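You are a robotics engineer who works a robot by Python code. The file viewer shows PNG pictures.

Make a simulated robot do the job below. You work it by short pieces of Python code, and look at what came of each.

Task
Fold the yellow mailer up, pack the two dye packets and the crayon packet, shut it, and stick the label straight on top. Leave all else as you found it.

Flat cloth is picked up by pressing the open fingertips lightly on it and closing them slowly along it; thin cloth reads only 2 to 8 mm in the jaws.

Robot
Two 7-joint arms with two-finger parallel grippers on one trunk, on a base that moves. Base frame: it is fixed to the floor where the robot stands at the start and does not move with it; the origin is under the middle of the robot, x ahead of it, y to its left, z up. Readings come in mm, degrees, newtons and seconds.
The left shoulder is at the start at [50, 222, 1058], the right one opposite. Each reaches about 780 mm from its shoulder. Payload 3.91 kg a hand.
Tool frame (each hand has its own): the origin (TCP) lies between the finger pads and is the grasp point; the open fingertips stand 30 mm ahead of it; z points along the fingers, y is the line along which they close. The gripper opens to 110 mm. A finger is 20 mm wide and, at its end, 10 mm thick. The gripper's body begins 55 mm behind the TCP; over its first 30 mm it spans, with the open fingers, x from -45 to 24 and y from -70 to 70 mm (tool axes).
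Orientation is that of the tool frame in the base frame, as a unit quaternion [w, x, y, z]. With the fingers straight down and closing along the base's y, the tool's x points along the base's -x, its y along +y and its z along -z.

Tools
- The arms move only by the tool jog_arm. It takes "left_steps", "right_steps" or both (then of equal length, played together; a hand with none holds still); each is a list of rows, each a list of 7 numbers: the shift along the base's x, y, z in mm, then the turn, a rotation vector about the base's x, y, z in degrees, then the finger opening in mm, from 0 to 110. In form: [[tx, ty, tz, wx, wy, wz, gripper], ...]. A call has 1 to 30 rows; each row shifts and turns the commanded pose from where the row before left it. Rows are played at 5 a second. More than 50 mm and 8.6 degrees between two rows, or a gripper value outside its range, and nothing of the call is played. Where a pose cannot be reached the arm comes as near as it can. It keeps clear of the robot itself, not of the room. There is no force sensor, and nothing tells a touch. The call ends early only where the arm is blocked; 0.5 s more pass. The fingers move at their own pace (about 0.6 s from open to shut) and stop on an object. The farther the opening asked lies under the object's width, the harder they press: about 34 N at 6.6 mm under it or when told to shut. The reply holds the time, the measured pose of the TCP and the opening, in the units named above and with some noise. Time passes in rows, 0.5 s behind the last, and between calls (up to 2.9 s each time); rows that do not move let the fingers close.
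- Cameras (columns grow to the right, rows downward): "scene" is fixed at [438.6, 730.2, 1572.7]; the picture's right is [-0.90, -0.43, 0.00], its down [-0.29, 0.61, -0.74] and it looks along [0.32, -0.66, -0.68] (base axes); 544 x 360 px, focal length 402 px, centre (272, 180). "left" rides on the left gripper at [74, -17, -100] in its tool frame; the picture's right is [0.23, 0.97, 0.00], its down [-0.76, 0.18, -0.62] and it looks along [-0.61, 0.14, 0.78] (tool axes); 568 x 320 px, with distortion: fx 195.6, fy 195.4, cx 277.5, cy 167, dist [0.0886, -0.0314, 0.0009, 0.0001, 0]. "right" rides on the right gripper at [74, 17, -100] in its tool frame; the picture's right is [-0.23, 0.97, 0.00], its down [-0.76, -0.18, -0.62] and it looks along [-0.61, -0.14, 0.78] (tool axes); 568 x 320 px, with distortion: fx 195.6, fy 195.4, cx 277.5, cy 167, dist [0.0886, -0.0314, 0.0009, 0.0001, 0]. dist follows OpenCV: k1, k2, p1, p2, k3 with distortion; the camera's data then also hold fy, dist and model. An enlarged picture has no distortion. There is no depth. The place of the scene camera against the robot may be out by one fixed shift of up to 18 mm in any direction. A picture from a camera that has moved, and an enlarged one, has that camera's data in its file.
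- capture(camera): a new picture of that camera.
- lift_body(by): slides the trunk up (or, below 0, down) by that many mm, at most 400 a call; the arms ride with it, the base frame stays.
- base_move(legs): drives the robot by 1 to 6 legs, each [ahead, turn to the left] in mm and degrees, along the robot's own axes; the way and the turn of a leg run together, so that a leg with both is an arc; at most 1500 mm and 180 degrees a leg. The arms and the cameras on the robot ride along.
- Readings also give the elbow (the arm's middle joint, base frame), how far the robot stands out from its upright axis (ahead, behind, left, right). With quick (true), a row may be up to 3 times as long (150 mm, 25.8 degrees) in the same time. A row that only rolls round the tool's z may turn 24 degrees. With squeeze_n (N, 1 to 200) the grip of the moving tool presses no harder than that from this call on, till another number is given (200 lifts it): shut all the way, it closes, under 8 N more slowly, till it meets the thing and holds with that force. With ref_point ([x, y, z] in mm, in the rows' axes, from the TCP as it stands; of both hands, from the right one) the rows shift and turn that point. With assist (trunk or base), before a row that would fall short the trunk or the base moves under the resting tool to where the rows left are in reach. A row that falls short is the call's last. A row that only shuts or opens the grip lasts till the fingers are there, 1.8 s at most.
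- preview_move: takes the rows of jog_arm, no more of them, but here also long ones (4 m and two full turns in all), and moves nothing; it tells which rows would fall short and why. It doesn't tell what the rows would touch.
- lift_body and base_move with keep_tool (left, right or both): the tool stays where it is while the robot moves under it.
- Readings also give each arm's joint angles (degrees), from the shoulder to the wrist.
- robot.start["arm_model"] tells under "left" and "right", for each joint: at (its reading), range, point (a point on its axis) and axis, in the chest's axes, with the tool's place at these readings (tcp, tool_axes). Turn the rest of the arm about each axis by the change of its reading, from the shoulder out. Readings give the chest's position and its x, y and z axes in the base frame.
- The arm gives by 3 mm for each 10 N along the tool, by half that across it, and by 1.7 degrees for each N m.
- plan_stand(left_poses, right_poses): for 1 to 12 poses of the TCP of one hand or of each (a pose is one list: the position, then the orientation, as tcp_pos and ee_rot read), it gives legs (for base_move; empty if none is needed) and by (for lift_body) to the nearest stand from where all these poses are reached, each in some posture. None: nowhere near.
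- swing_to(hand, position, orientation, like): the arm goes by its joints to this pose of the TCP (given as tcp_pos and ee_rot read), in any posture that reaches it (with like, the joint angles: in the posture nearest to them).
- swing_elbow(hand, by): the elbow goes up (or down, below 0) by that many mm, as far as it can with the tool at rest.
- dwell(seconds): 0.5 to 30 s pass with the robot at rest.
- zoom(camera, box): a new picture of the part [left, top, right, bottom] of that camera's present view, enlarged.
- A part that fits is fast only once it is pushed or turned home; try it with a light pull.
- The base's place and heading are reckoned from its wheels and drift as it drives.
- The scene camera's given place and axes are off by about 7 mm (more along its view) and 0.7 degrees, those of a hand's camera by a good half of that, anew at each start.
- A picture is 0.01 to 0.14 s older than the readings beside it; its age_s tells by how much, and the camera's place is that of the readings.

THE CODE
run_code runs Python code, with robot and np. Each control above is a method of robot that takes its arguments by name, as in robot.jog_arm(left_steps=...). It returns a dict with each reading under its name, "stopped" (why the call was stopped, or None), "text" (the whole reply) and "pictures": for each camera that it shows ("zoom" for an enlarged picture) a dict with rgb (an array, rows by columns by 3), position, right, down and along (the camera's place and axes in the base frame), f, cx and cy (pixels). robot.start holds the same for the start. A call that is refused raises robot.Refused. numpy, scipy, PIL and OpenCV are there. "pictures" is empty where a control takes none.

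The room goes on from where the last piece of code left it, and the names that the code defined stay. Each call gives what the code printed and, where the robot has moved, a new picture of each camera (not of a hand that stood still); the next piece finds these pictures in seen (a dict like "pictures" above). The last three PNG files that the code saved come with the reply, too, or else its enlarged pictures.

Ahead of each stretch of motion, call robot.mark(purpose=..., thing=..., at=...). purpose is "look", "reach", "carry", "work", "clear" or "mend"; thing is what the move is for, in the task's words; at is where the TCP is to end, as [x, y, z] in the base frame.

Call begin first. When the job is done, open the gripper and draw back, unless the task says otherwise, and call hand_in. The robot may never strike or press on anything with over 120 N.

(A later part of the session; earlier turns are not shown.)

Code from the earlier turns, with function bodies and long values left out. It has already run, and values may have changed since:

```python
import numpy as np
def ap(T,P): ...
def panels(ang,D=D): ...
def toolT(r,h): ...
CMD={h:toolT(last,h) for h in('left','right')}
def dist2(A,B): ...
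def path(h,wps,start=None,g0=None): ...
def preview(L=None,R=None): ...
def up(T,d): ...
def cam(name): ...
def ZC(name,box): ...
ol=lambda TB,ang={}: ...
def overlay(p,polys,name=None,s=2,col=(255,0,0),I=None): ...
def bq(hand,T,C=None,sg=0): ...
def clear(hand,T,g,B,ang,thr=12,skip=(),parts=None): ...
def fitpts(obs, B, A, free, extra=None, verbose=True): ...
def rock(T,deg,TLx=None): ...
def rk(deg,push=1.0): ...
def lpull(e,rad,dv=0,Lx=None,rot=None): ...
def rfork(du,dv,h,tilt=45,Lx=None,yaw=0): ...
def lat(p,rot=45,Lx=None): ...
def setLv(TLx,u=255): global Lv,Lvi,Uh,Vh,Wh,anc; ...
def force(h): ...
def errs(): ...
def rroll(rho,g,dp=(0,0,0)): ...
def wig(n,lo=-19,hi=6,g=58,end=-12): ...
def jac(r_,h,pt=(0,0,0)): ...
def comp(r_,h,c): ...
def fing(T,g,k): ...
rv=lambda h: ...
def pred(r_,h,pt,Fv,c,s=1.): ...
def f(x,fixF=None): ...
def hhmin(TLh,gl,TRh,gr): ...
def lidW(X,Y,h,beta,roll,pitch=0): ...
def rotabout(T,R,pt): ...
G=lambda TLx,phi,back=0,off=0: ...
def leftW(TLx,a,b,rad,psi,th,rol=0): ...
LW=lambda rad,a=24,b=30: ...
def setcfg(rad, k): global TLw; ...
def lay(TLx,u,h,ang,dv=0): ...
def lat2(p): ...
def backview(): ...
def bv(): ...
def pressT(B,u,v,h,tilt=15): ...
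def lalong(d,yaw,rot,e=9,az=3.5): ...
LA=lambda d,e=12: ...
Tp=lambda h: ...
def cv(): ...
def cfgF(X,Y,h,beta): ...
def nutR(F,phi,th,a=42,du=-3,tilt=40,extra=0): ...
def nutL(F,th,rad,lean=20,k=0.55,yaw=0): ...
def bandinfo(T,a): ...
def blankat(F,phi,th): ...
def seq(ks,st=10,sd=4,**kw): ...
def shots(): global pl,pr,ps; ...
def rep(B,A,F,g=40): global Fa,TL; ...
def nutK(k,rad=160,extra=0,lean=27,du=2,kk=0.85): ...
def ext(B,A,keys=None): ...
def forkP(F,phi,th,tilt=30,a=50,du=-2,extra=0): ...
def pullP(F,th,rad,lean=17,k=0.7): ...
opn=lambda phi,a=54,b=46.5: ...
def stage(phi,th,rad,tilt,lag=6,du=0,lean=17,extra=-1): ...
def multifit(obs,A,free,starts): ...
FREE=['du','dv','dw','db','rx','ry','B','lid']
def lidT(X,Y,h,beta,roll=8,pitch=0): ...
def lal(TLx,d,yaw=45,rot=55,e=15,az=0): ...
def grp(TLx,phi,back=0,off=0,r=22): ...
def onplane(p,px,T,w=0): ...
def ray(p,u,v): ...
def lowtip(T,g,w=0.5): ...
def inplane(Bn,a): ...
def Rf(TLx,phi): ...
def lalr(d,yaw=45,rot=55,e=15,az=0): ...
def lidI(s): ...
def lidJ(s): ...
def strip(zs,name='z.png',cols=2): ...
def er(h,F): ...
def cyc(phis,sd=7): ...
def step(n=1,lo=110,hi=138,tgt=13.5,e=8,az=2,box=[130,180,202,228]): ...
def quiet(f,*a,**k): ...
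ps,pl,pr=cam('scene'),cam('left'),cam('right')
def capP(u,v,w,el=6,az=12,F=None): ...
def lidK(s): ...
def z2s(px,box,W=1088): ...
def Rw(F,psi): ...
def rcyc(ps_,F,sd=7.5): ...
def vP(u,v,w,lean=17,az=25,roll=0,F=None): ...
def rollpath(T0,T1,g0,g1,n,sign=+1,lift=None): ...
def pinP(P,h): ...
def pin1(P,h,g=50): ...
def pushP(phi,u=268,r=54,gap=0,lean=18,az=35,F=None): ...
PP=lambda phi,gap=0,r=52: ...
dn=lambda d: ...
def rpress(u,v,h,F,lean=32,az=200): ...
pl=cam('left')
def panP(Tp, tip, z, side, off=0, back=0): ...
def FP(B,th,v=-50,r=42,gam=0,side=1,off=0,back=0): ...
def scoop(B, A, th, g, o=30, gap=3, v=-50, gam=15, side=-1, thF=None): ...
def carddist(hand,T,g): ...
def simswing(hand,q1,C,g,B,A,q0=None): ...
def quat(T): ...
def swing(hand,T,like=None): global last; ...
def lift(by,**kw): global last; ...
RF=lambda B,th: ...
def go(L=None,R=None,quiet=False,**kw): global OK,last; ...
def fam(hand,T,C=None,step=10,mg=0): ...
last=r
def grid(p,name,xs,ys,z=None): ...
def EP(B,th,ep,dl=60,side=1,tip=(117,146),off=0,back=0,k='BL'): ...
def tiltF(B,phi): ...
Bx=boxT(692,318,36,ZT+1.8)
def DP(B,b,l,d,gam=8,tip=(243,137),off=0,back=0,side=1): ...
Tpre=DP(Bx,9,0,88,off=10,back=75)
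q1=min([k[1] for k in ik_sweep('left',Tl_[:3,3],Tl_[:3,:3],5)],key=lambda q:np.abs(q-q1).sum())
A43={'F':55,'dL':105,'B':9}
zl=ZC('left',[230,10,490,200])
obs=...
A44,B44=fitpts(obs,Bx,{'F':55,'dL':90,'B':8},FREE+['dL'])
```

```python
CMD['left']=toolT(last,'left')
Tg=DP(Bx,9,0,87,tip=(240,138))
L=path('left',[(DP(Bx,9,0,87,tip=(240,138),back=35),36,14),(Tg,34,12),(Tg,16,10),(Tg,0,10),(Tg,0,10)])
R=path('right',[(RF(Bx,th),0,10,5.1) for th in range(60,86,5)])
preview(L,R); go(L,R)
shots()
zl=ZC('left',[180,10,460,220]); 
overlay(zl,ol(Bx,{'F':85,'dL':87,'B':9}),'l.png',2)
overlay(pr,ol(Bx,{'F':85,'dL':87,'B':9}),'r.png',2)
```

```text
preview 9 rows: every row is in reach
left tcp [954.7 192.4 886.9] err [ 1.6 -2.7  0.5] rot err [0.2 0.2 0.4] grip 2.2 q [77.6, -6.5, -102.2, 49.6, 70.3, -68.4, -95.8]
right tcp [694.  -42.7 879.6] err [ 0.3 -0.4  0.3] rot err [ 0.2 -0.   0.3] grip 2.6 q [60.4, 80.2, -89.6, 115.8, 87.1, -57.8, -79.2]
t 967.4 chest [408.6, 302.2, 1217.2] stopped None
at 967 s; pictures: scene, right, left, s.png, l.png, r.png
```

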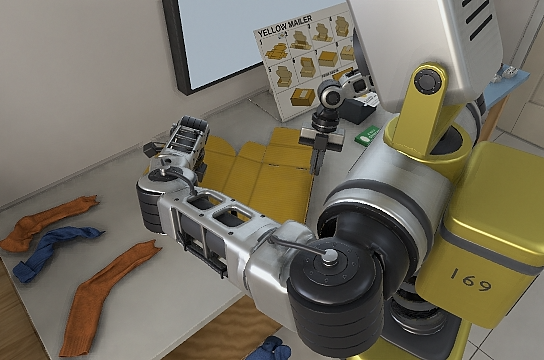

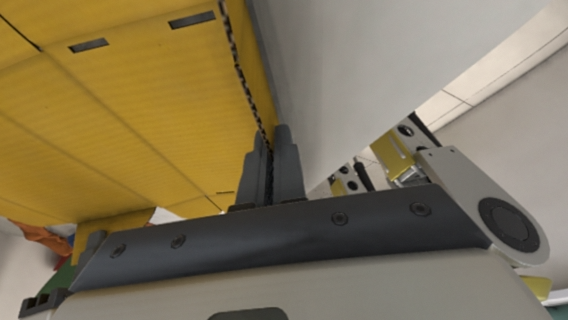

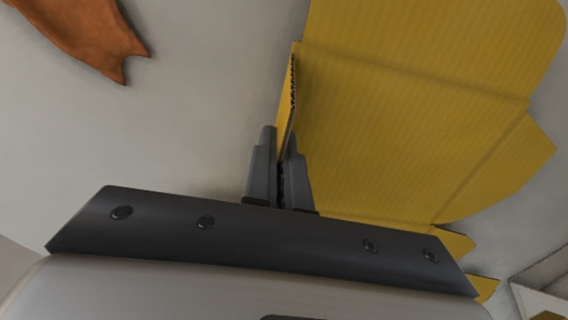

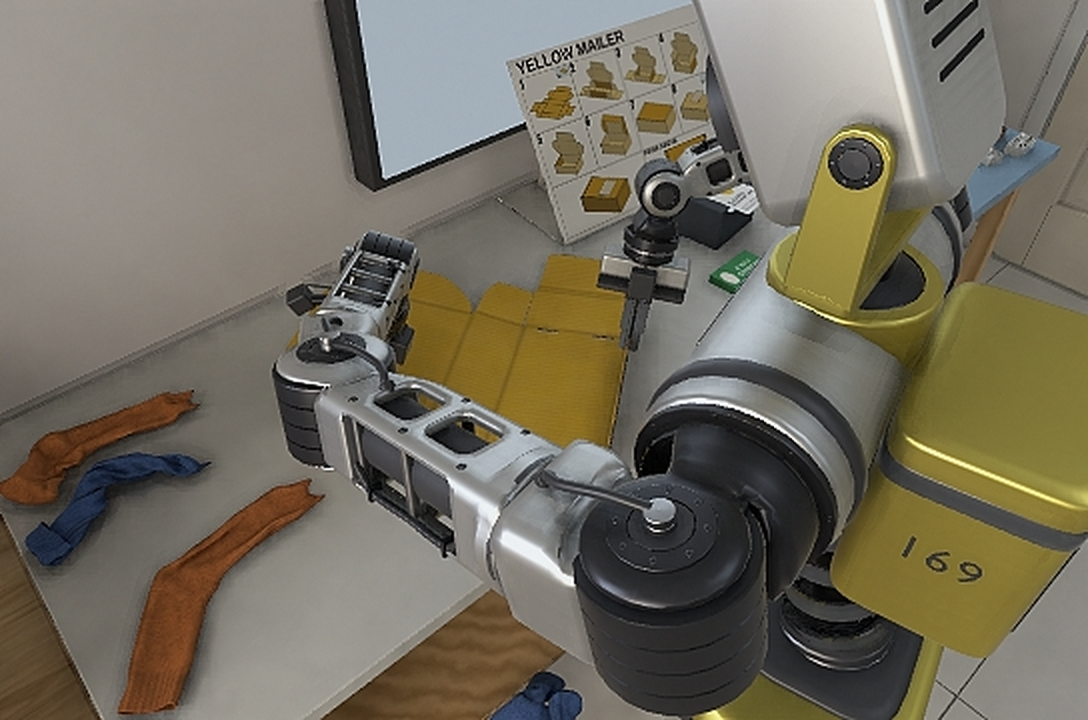

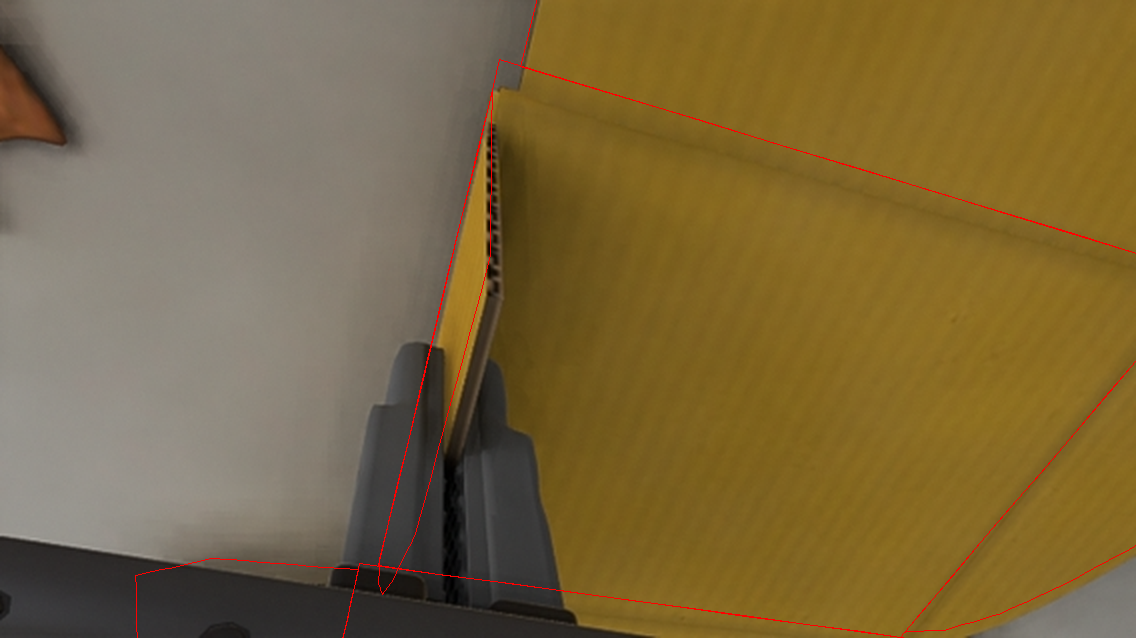

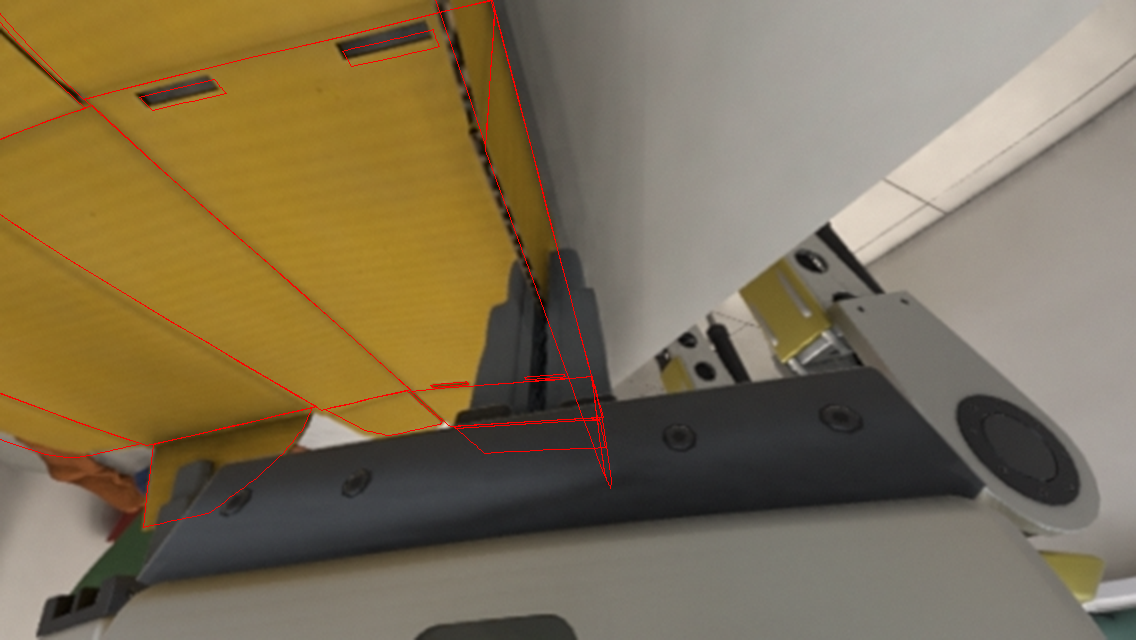

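```python
def ppath(fn,keys,g=0,st=14,sd=6.5):
    out=[]
    for a,b in zip(keys[:-1],keys[1:]):
        a=np.array(a,float);b=np.array(b,float); Ts=[fn(*(a+(b-a)*s)) for s in np.linspace(0,1,7)]
        d=sum(dist2(p,q)[0] for p,q in zip(Ts[:-1],Ts[1:]));an=sum(dist2(p,q)[1] for p,q in zip(Ts[:-1],Ts[1:]))
        n=max(1,int(np.ceil(max(d/st,an/sd))))
        out+=[(fn(*(a+(b-a)*k/n)),g) for k in range(1,n+1)]
    return out
fD=lambda b,l,d,c: up(DP(Bx,b,l,d,tip=(240+4*c,138)),3*c)
K=[(9,0,87,0),(25,0,70,.3),(50,-8,45,.7),(90,-28,20,1),(115,-45,8,1),(136,-58,0,1),(136,-58,-2,1),(110,-36,-18,1),(92,-16,-38,1),(92,-16,-39,1),(88,-14,3,1)]
L=ppath(fD,K[:4]); print(len(L)); preview(L,None)
robot.mark(purpose='work',thing='back wall of the yellow mailer',at=fD(*K[5])[:3,3].tolist())
go(L,None)
print(er('left',Bx),er('right',Bx))
shots(); A45={'F':85,'B':90,'lid':-28,'dL':20}
overlay(ps,ol(Bx,A45),'s.png'); overlay(pl,ol(Bx,A45),'l.png'); overlay(pr,ol(Bx,A45),'r.png')
```

```text
14
preview 14 rows: every row is in reach
left tcp [819.4 216.4 971.7] err [1.  0.  3.1] rot err [-0.6 -1.2  0.8] grip 1.9 q [65.2, 31.8, -113.6, 112.4, -56.1, -49.2, -34.5]
right tcp [692.9 -45.  878.5] err [-0.8 -2.7 -0.8] rot err [-0.1  1.   1.1] grip 2.5 q [60.7, 79.9, -89.6, 115.5, 87.4, -59.4, -79.9]
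t 970.6 chest [410.1, 300.8, 1214.6] stopped None
(array([ 1. , -0.2,  3.1]), array([-0.9, -1. ,  0.8]), 1.9) (array([-1.4, -2.4, -0.8]), array([0.1, 1. , 1.1]), 2.5)
at 971 s; pictures: scene, left, s.png, l.png, r.png
```

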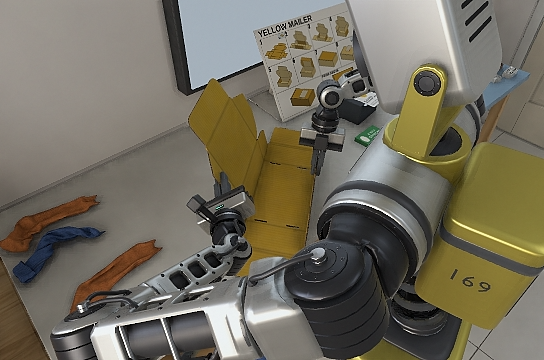

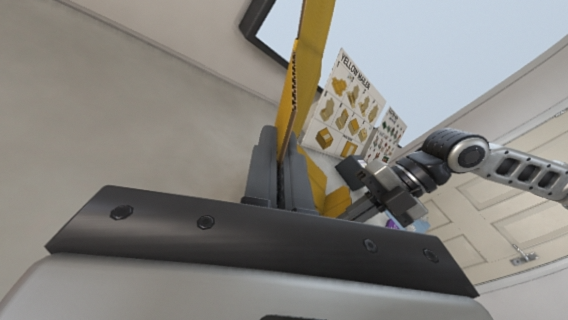

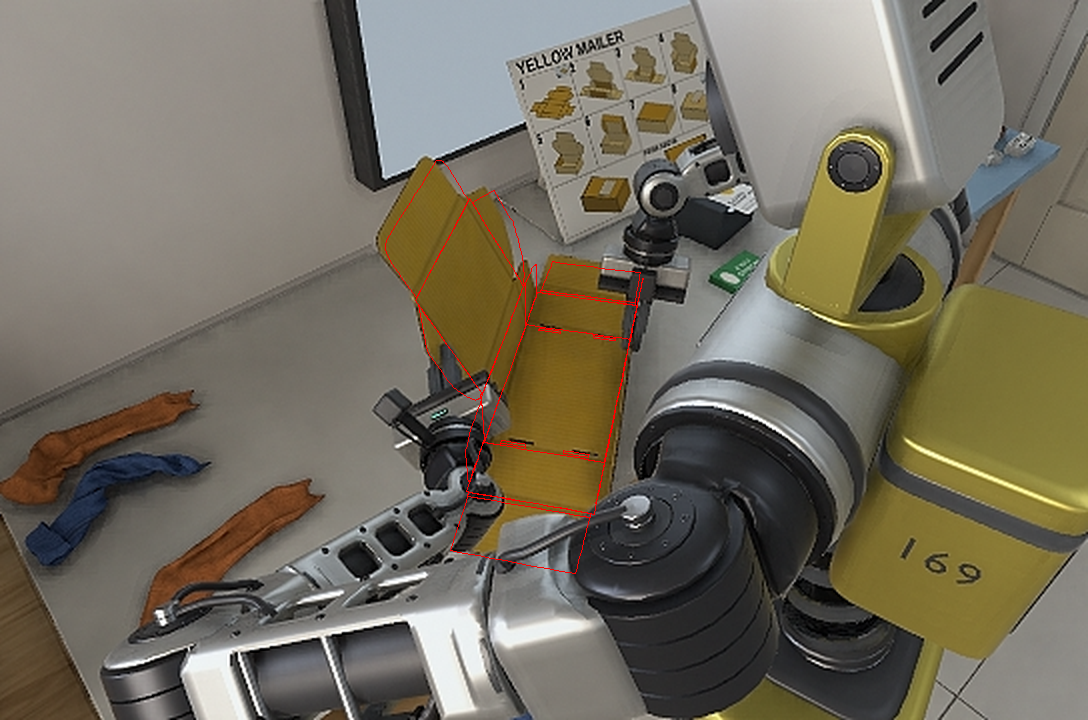

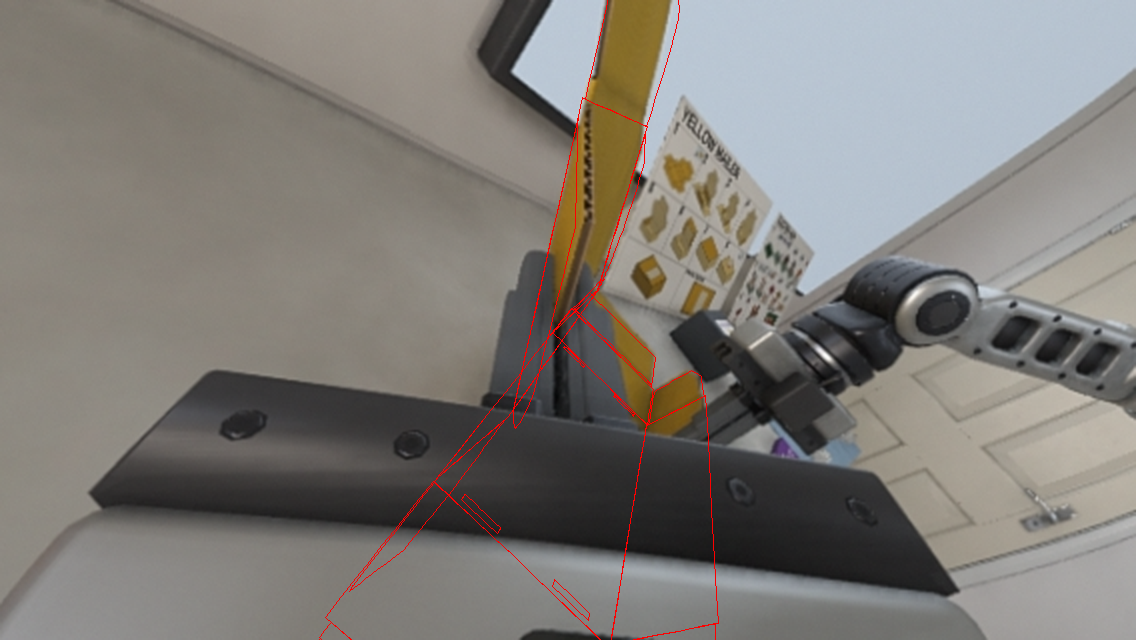

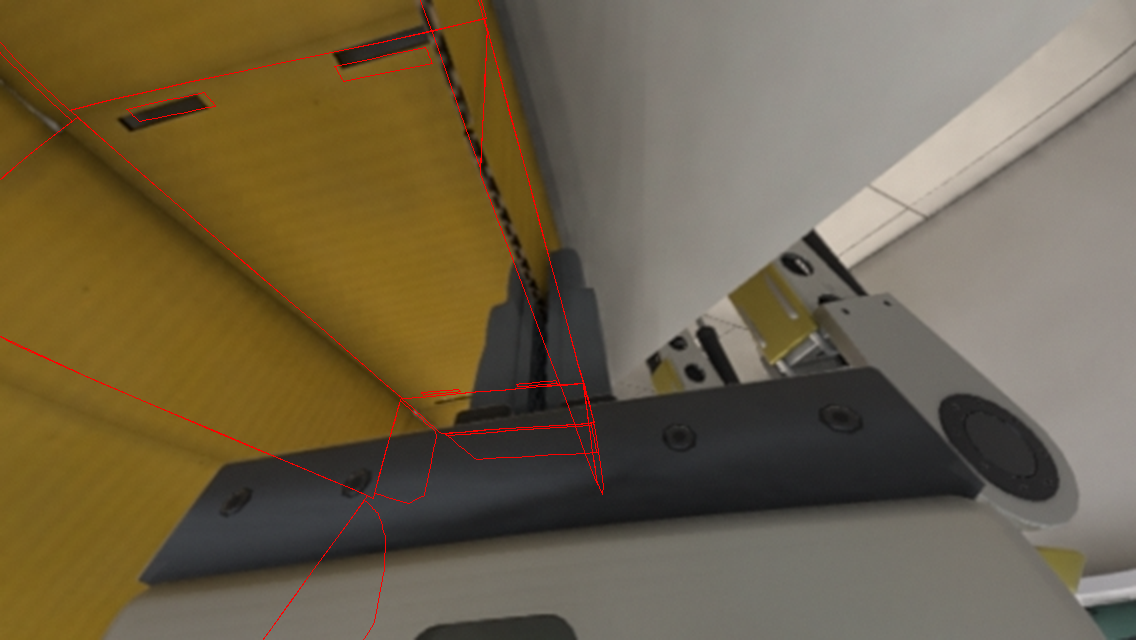

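```python
K=[(90,-28,20,1),(115,-45,8,1),(140,-60,0,1),(140,-60,-1,1),(110,-36,-18,1),(92,-16,-38,1),(92,-16,-39,1),(90,-14,3,1)]
L1=ppath(fD,K[:4]);L2=ppath(fD,K[3:]); preview(L1+L2,None)
go(L1,None); print(er('left',Bx),er('right',Bx)); p1=cam('scene'); p2=cam('right')
if OK and last['left_gripper_width']<4:
    go(L2,None); print(er('left',Bx),er('right',Bx))
shots(); A45={'F':85,'B':140,'lid':-60,'dL':0}
overlay(p1,ol(Bx,A45),'l.png'); overlay(p2,ol(Bx,A45),'r.png'); overlay(ps,ol(Bx,{'F':85,'B':90,'lid':-14}),'s.png')
```

```text
preview 24 rows: every row is in reach
left tcp [754.6 202.2 943.8] err [ 1.4 -2.   4.4] rot err [-0.6 -0.5  0.1] grip 1.9 q [63.1, 28.8, -121.8, 102.9, -96.2, -48.2, -17.9]
right tcp [691.5 -43.7 877.4] err [-2.2 -1.4 -1.9] rot err [-0.4  0.7  1.3] grip 2.9 q [60.7, 79.9, -89.6, 115.6, 87.0, -59.3, -79.8]
t 972.3 chest [409.0, 302.4, 1215.7] stopped None
(array([ 0.9, -2.3,  4.4]), array([-0.7, -0.3,  0.1]), 1.9) (array([-2.4, -0.8, -1.9]), array([-0.2,  0.8,  1.3]), 2.9)
left tcp [814.  217.7 968.3] err [ 0.6 -1.1  1.1] rot err [-0.1 -0.1  0. ] grip 2.1 q [61.4, 35.0, -109.7, 101.8, -99.5, -37.7, -7.9]
right tcp [694.4 -42.9 879.4] err [ 0.7 -0.6  0.1] rot err [-0.2  0.1  1.1] grip 2.7 q [60.7, 80.1, -89.5, 115.8, 87.2, -58.7, -79.8]
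t 976.1 chest [409.5, 301.0, 1215.6] stopped None
(array([ 0.4, -1.2,  1.1]), array([-0.1, -0.1,  0. ]), 2.1) (array([ 0.6, -0.7,  0.1]), array([-0.1,  0.2,  1.1]), 2.7)
at 976 s; pictures: scene, left, l.png, r.png, s.png
```

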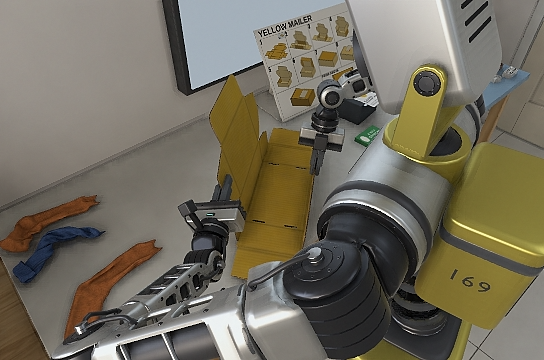

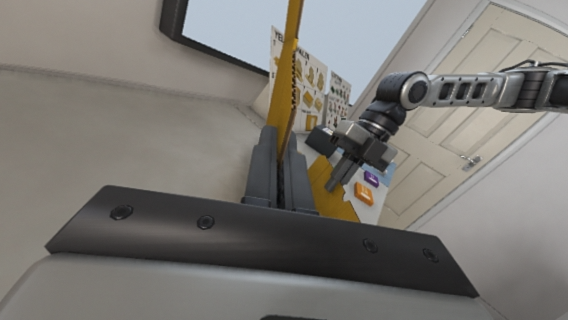

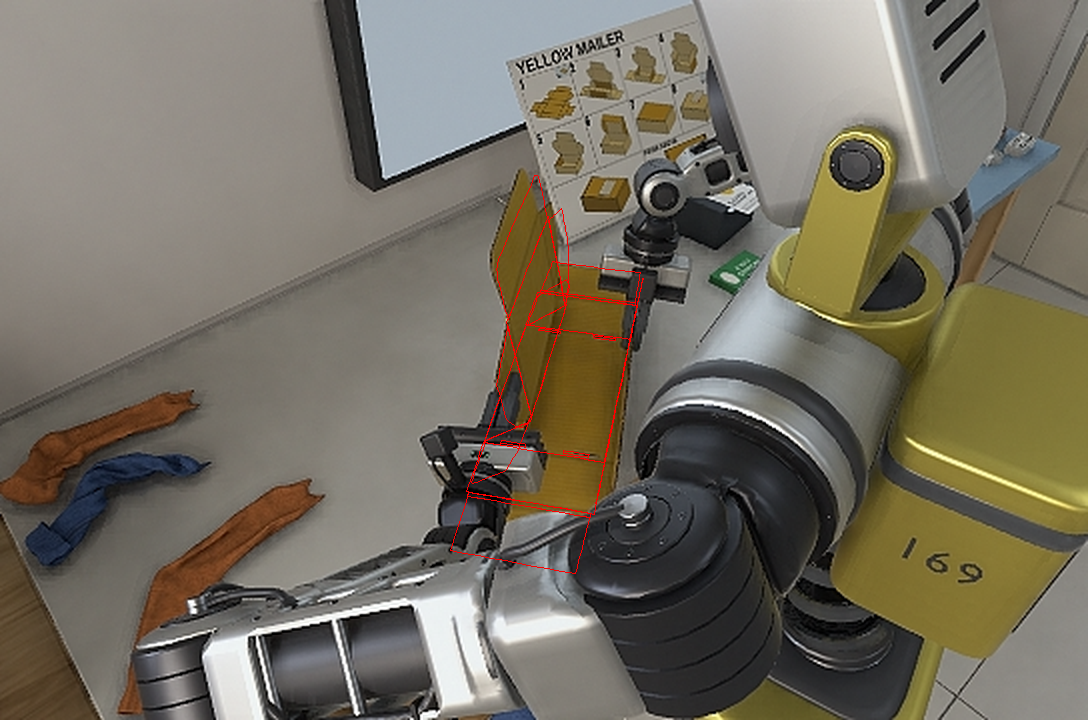

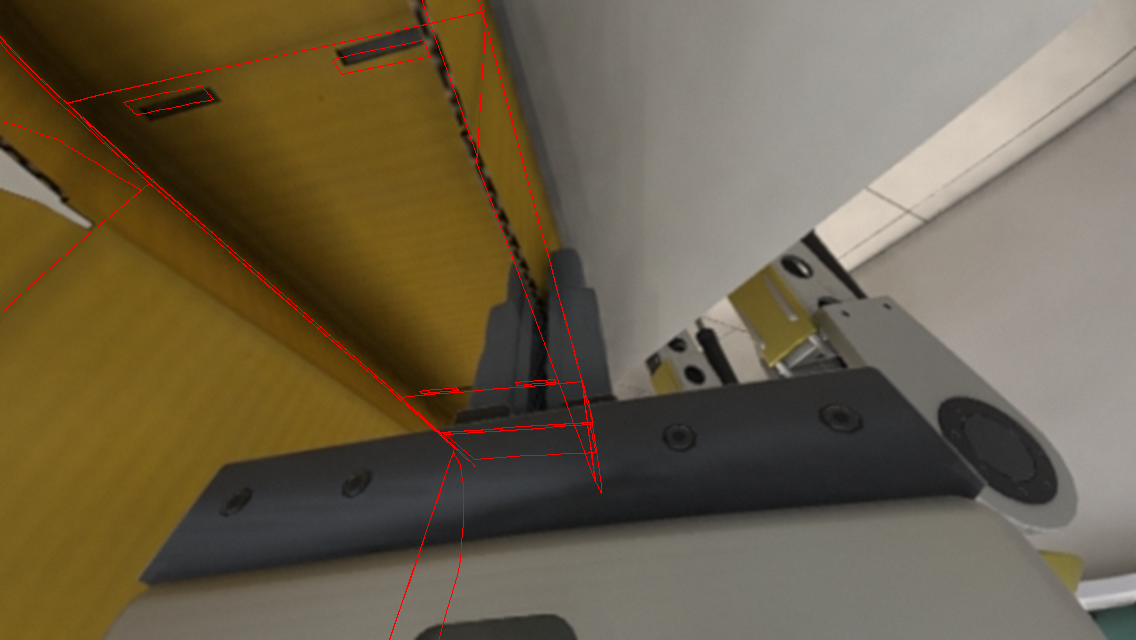

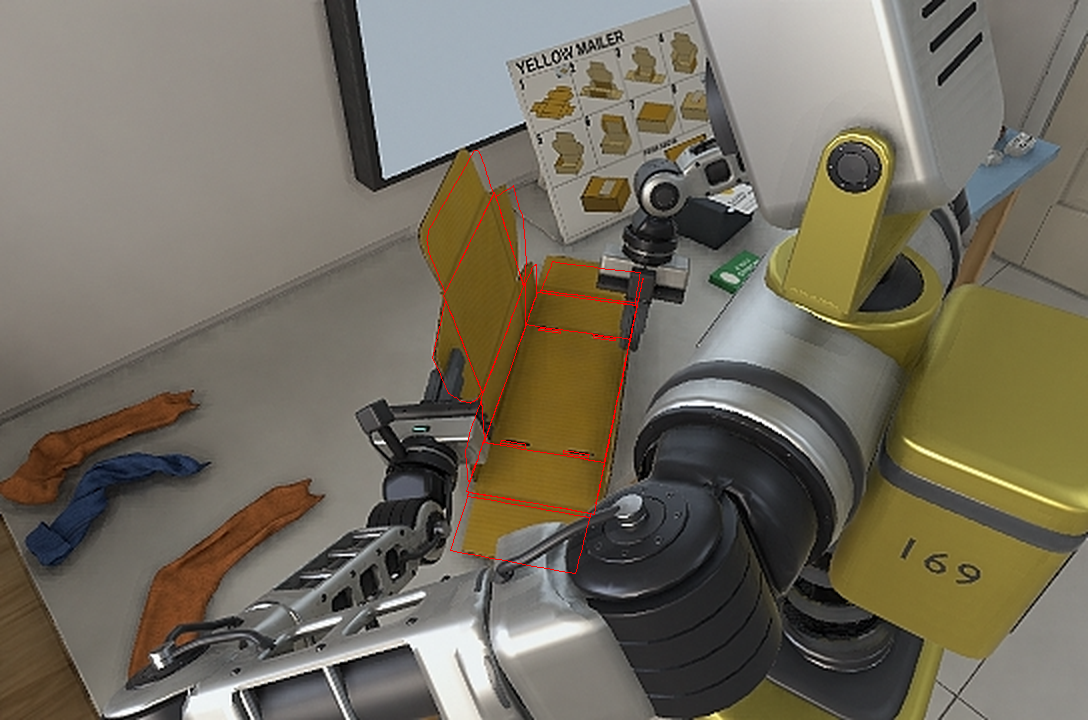

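```python
obs=[(p2,(92,226),'B',(155.5,-110)),(p2,(179,103),'base',(40.4,-112.5)),(p2,(380,47),'base',(-40.4,-112.5)),(p2,(420,424),'B',(155.5,95)),(p1,(521,170),'tk',(375,-88)),(p1,(491,262),'tk',(375,88))]
A_,B_=fitpts(obs[:3]+obs[4:],Bx,{'F':85,'B':135,'lid':-55},['du','dv','db','B','lid'])
overlay(p2,ol(B_,A_),'l.png')
overlay(pr,ol(Bx,{'F':85,'B':90,'lid':-14}),'r.png')
```

```text
{'du': -9.4, 'dv': 0.7, 'db': 4.1, 'B': 125.6, 'lid': -47.6} res [-1. -4.  1.  6.  0.  0. -2. -1.  1. -9.]
at 976 s; pictures: l.png, r.png
```

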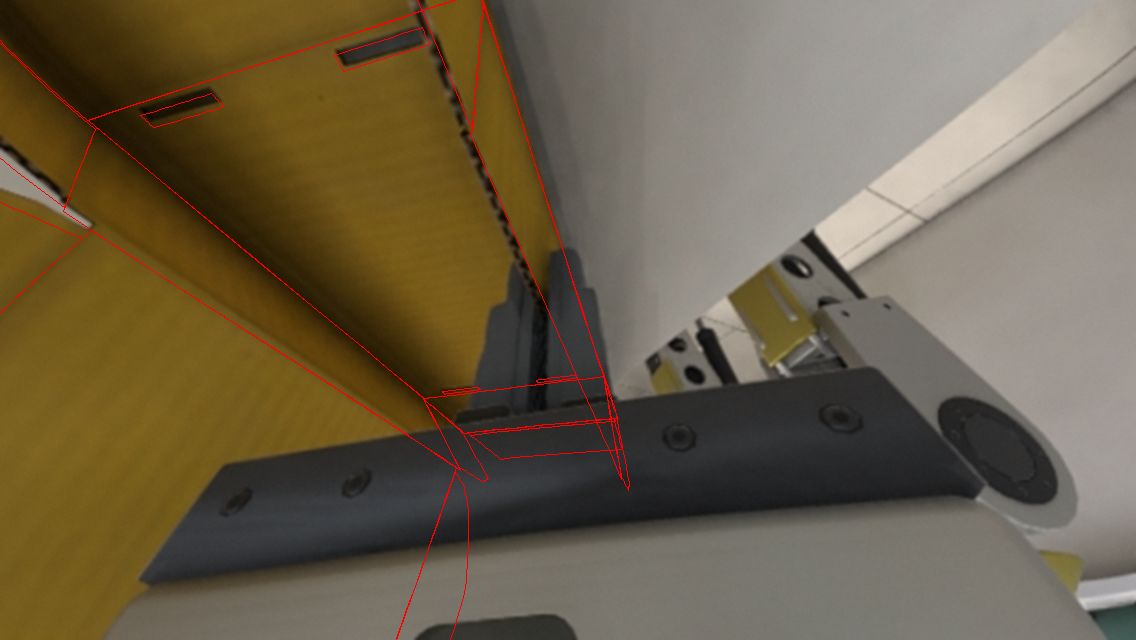

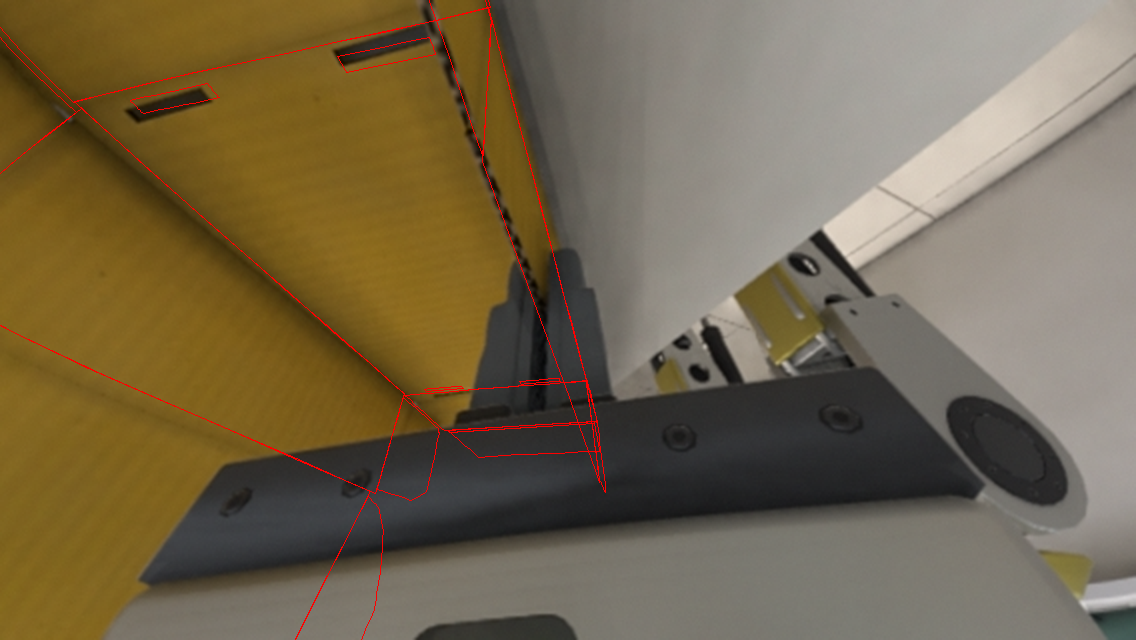

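```python
robot.mark(purpose='clear',thing='left dust flap of the yellow mailer',at=CMD['left'][:3,3].tolist())
L=path('left',[(None,20,10),(None,45,10),(None,70,10),(None,70,10),(None,70,10)]); go(L,None)
shots(); A45={'F':85,'B':80,'lid':-14}
overlay(ps,ol(Bx,A45),'s.png'); overlay(pl,ol(Bx,A45),'l.png'); overlay(pr,ol(Bx,A45),'r.png')
```

```text
left tcp [813.  219.2 966.8] err [-0.4  0.4 -0.4] rot err [-0.2 -0.1  0. ] grip 70.1 q [61.3, 35.1, -109.7, 101.9, -99.5, -37.7, -8.0]
right tcp [694.7 -43.3 878.7] err [ 1.  -1.  -0.6] rot err [ 0.1 -0.1  0. ] grip 2.7 q [60.6, 80.3, -89.4, 115.9, 87.2, -58.2, -79.0]
t 977.8 chest [409.3, 301.1, 1215.6] stopped None
at 978 s; pictures: scene, left, s.png, l.png, r.png
```

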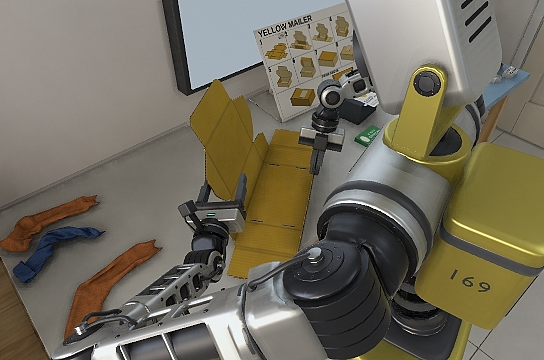

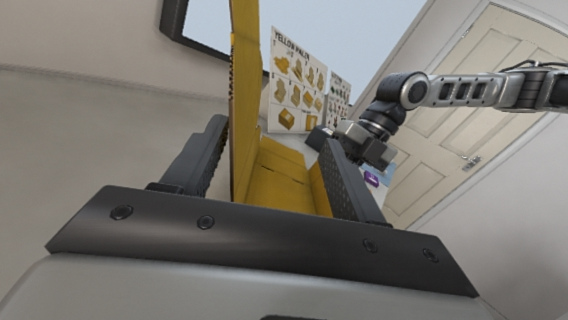

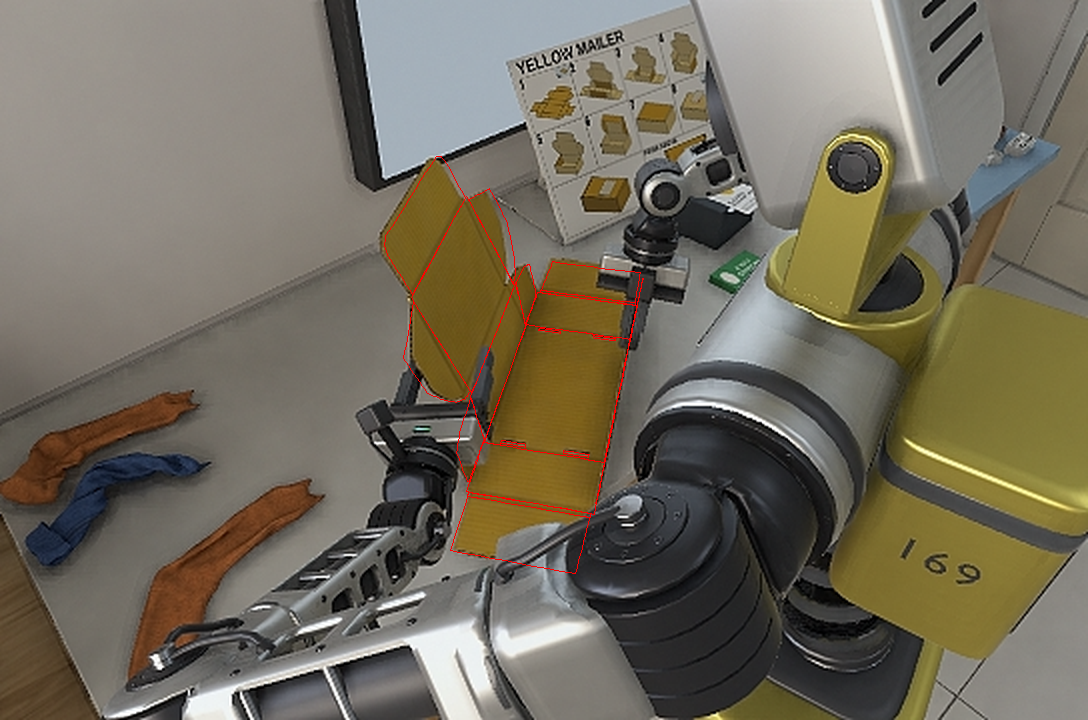

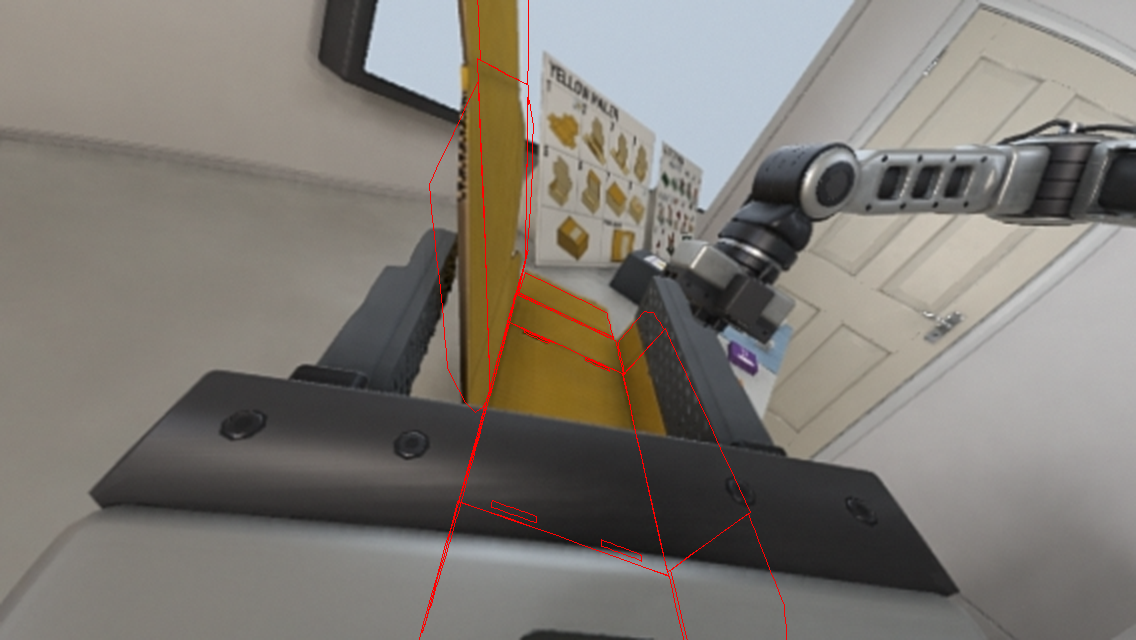

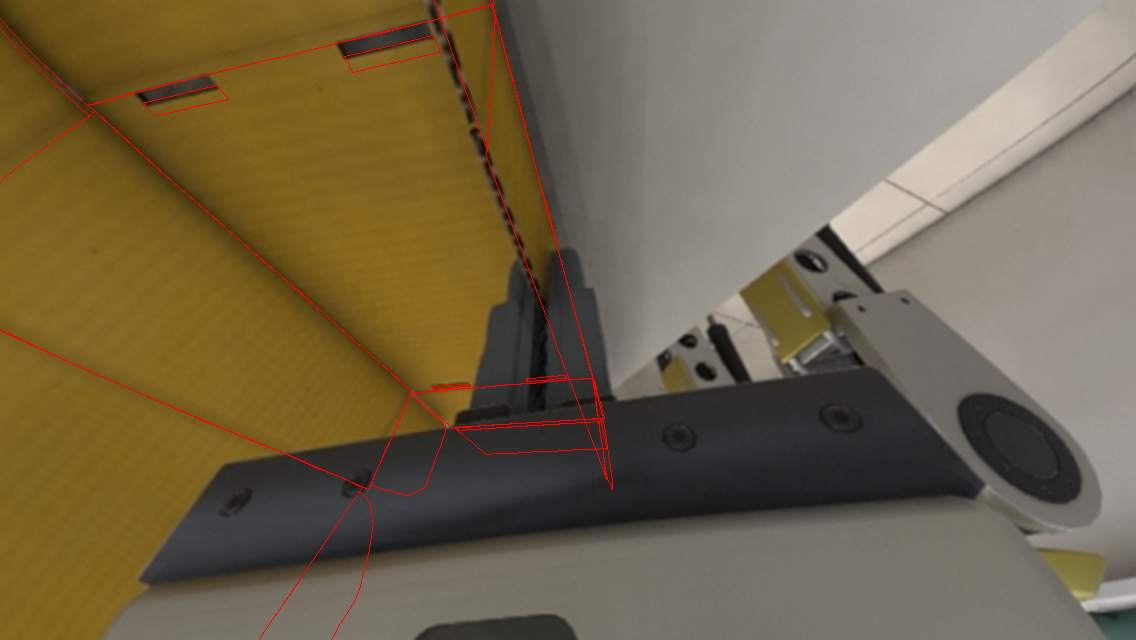

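```python
zs=ZC('scene',[180,70,330,230])
obs=[(ps,(436,157),'tk',(375,-92)),(ps,(380,243),'tk',(375,92)),(ps,(411,297),'lid',(305,108.5)),(pl,(463,67),'lid',(305,108.5)),(pl,(461,203),'dL',(275.5,177)),(pr,(8,338),'B',(155.5,-45)),(ps,(412,360),'dL',(275.5,177))]
A46,B46=fitpts([o for o in obs if o[0] is not pr],Bx,{'F':85,'B':78,'lid':-12,'dL':12},['B','lid','dL'])
overlay(zs,ol(B46,A46),'s.png',3); overlay(pl,ol(B46,A46),'l.png'); overlay(pr,ol(B46,A46),'r.png')
print(clear('left',toolT(last,'left'),70,B46,A46,15))
```

```text
{'B': 85.1, 'lid': -23.4, 'dL': 7.6} res [-4.  3. -1. -0. -1.  4.  3.  3.  0. -6. -1. -2.]
[('f-', 'dL', 5)]
at 978 s; pictures: s.png, l.png, r.png
```

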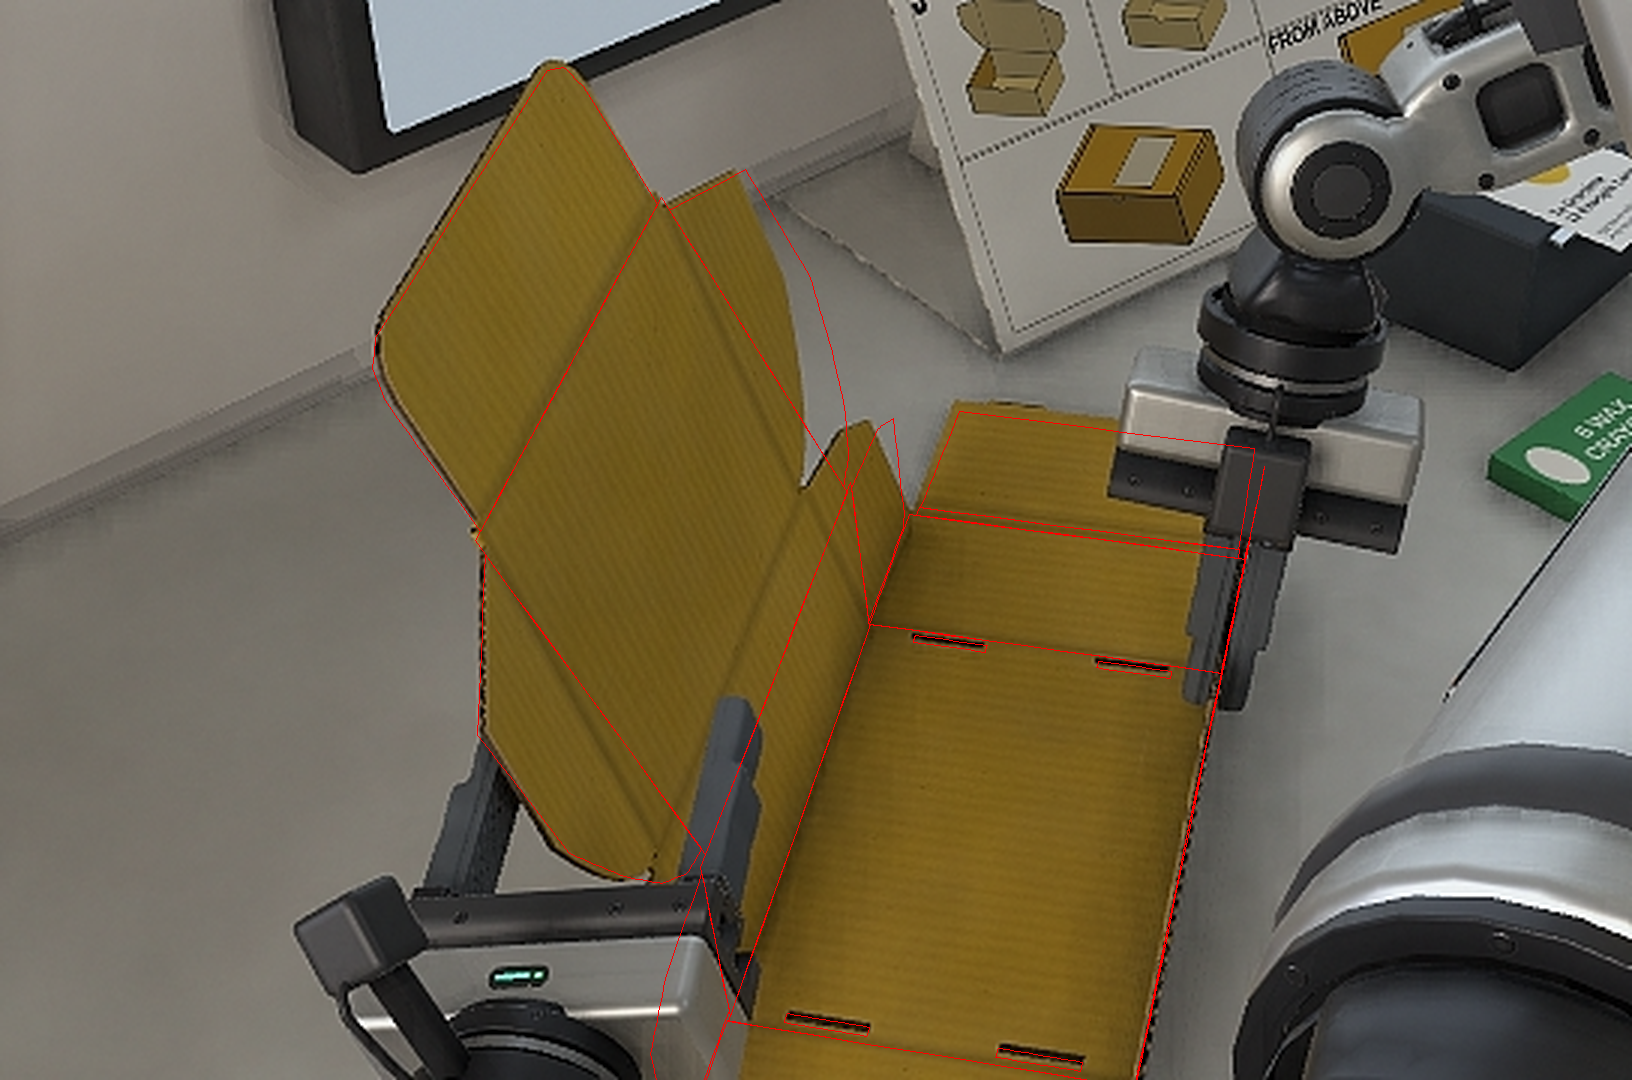

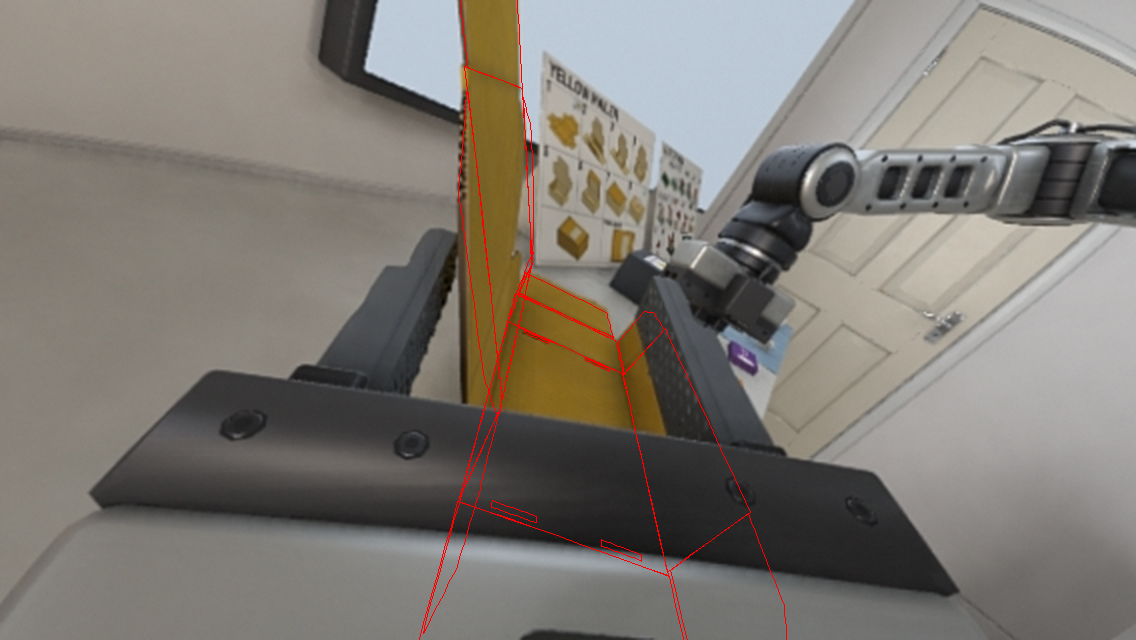

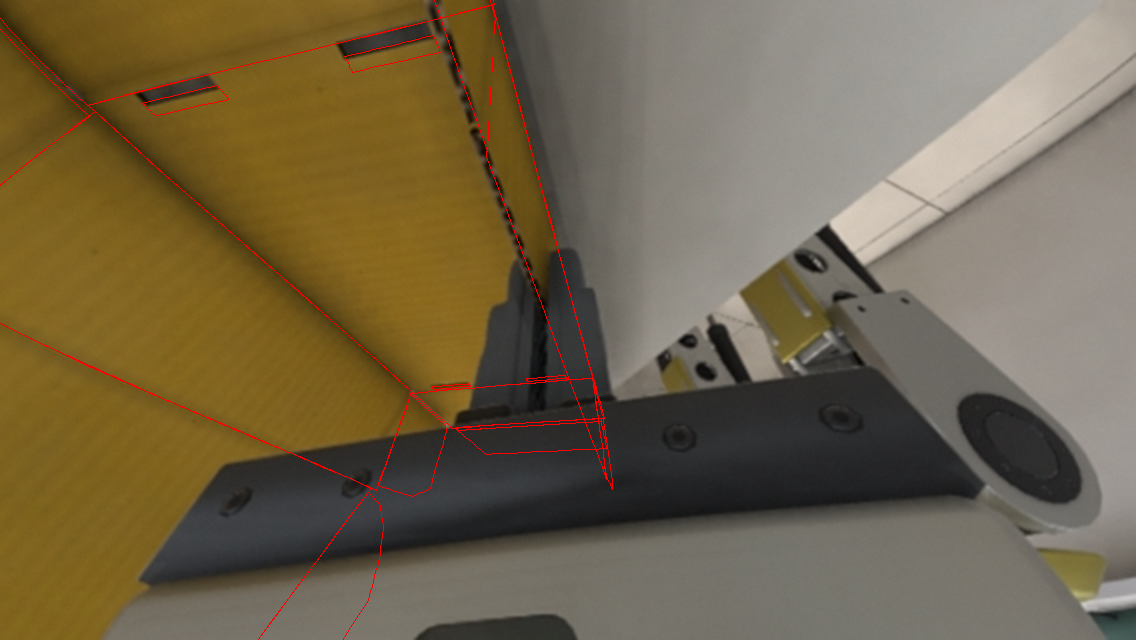

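```python
c=lambda x,y:(x/1.5,y/1.5)
obs=[(zs,c(803,489),'lid',(155.5,-110)),(zs,c(652,870),'lid',(155.5,110)),(zs,c(473,530),'lid',(305,108.5)),(zs,c(656,195),'lid',(305,-108.5)),(zs,c(481,737),'dL',(275.5,177)),(zs,c(553,848),'dL',(221.5,177)),(pl,(463,67),'lid',(305,108.5)),(pl,(461,203),'dL',(275.5,177))]
A46,B46=fitpts(obs,Bx,{'F':85,'B':72,'lid':-3,'dL':12},['B','lid','dL'])
overlay(zs,ol(B46,A46),'s.png',2); overlay(pl,ol(B46,A46),'l.png')
print(clear('left',toolT(last,'left'),70,B46,A46,15))
fD2=lambda b,l,d,c: up(DP(Bx,b,l,d,tip=(240,138)),3*c)
for k in((120,-40,5),(156,-62,0),(100,-20,-45)):
    T=fD2(*k,1); A={'B':k[0]-12,'lid':k[1]+10,'dL':k[2],'F':75}
    print(k,bq('left',T,None,-1),clear('left',T,3,Bx,A,15,skip=(('f+','dL'),('f-','dL'))),hhmin(T,3,RF(Bx,75),3),clear('right',RF(Bx,75),3,Bx,dict(A,B=k[0],lid=k[1]),40,skip=('F',)))
```

```text
{'B': 69.4, 'lid': 0.1, 'dL': 11.7} res [ -1.   3.   0.  -7.  -2.   2.   1.  -3.  -2.  -6.  -1.   2.   1. -13.   1. -18.]
[('f-', 'dL', 0)]
(120, -40, 5) (31, [60, 32, -115, 107, -90, -44, -27]) [] 183.97494447942353 []
(156, -62, 0) (32, [52, 30, -115, 102, -104, -43, -33]) [] 173.17189035245912 [('body', 'lid', 39)]
(100, -20, -45) (22, [43, 5, -47, 40, 139, -92, 80]) [('f-', 'lid', 15)] 211.23618006713758 []
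at 978 s; pictures: s.png, l.png
```

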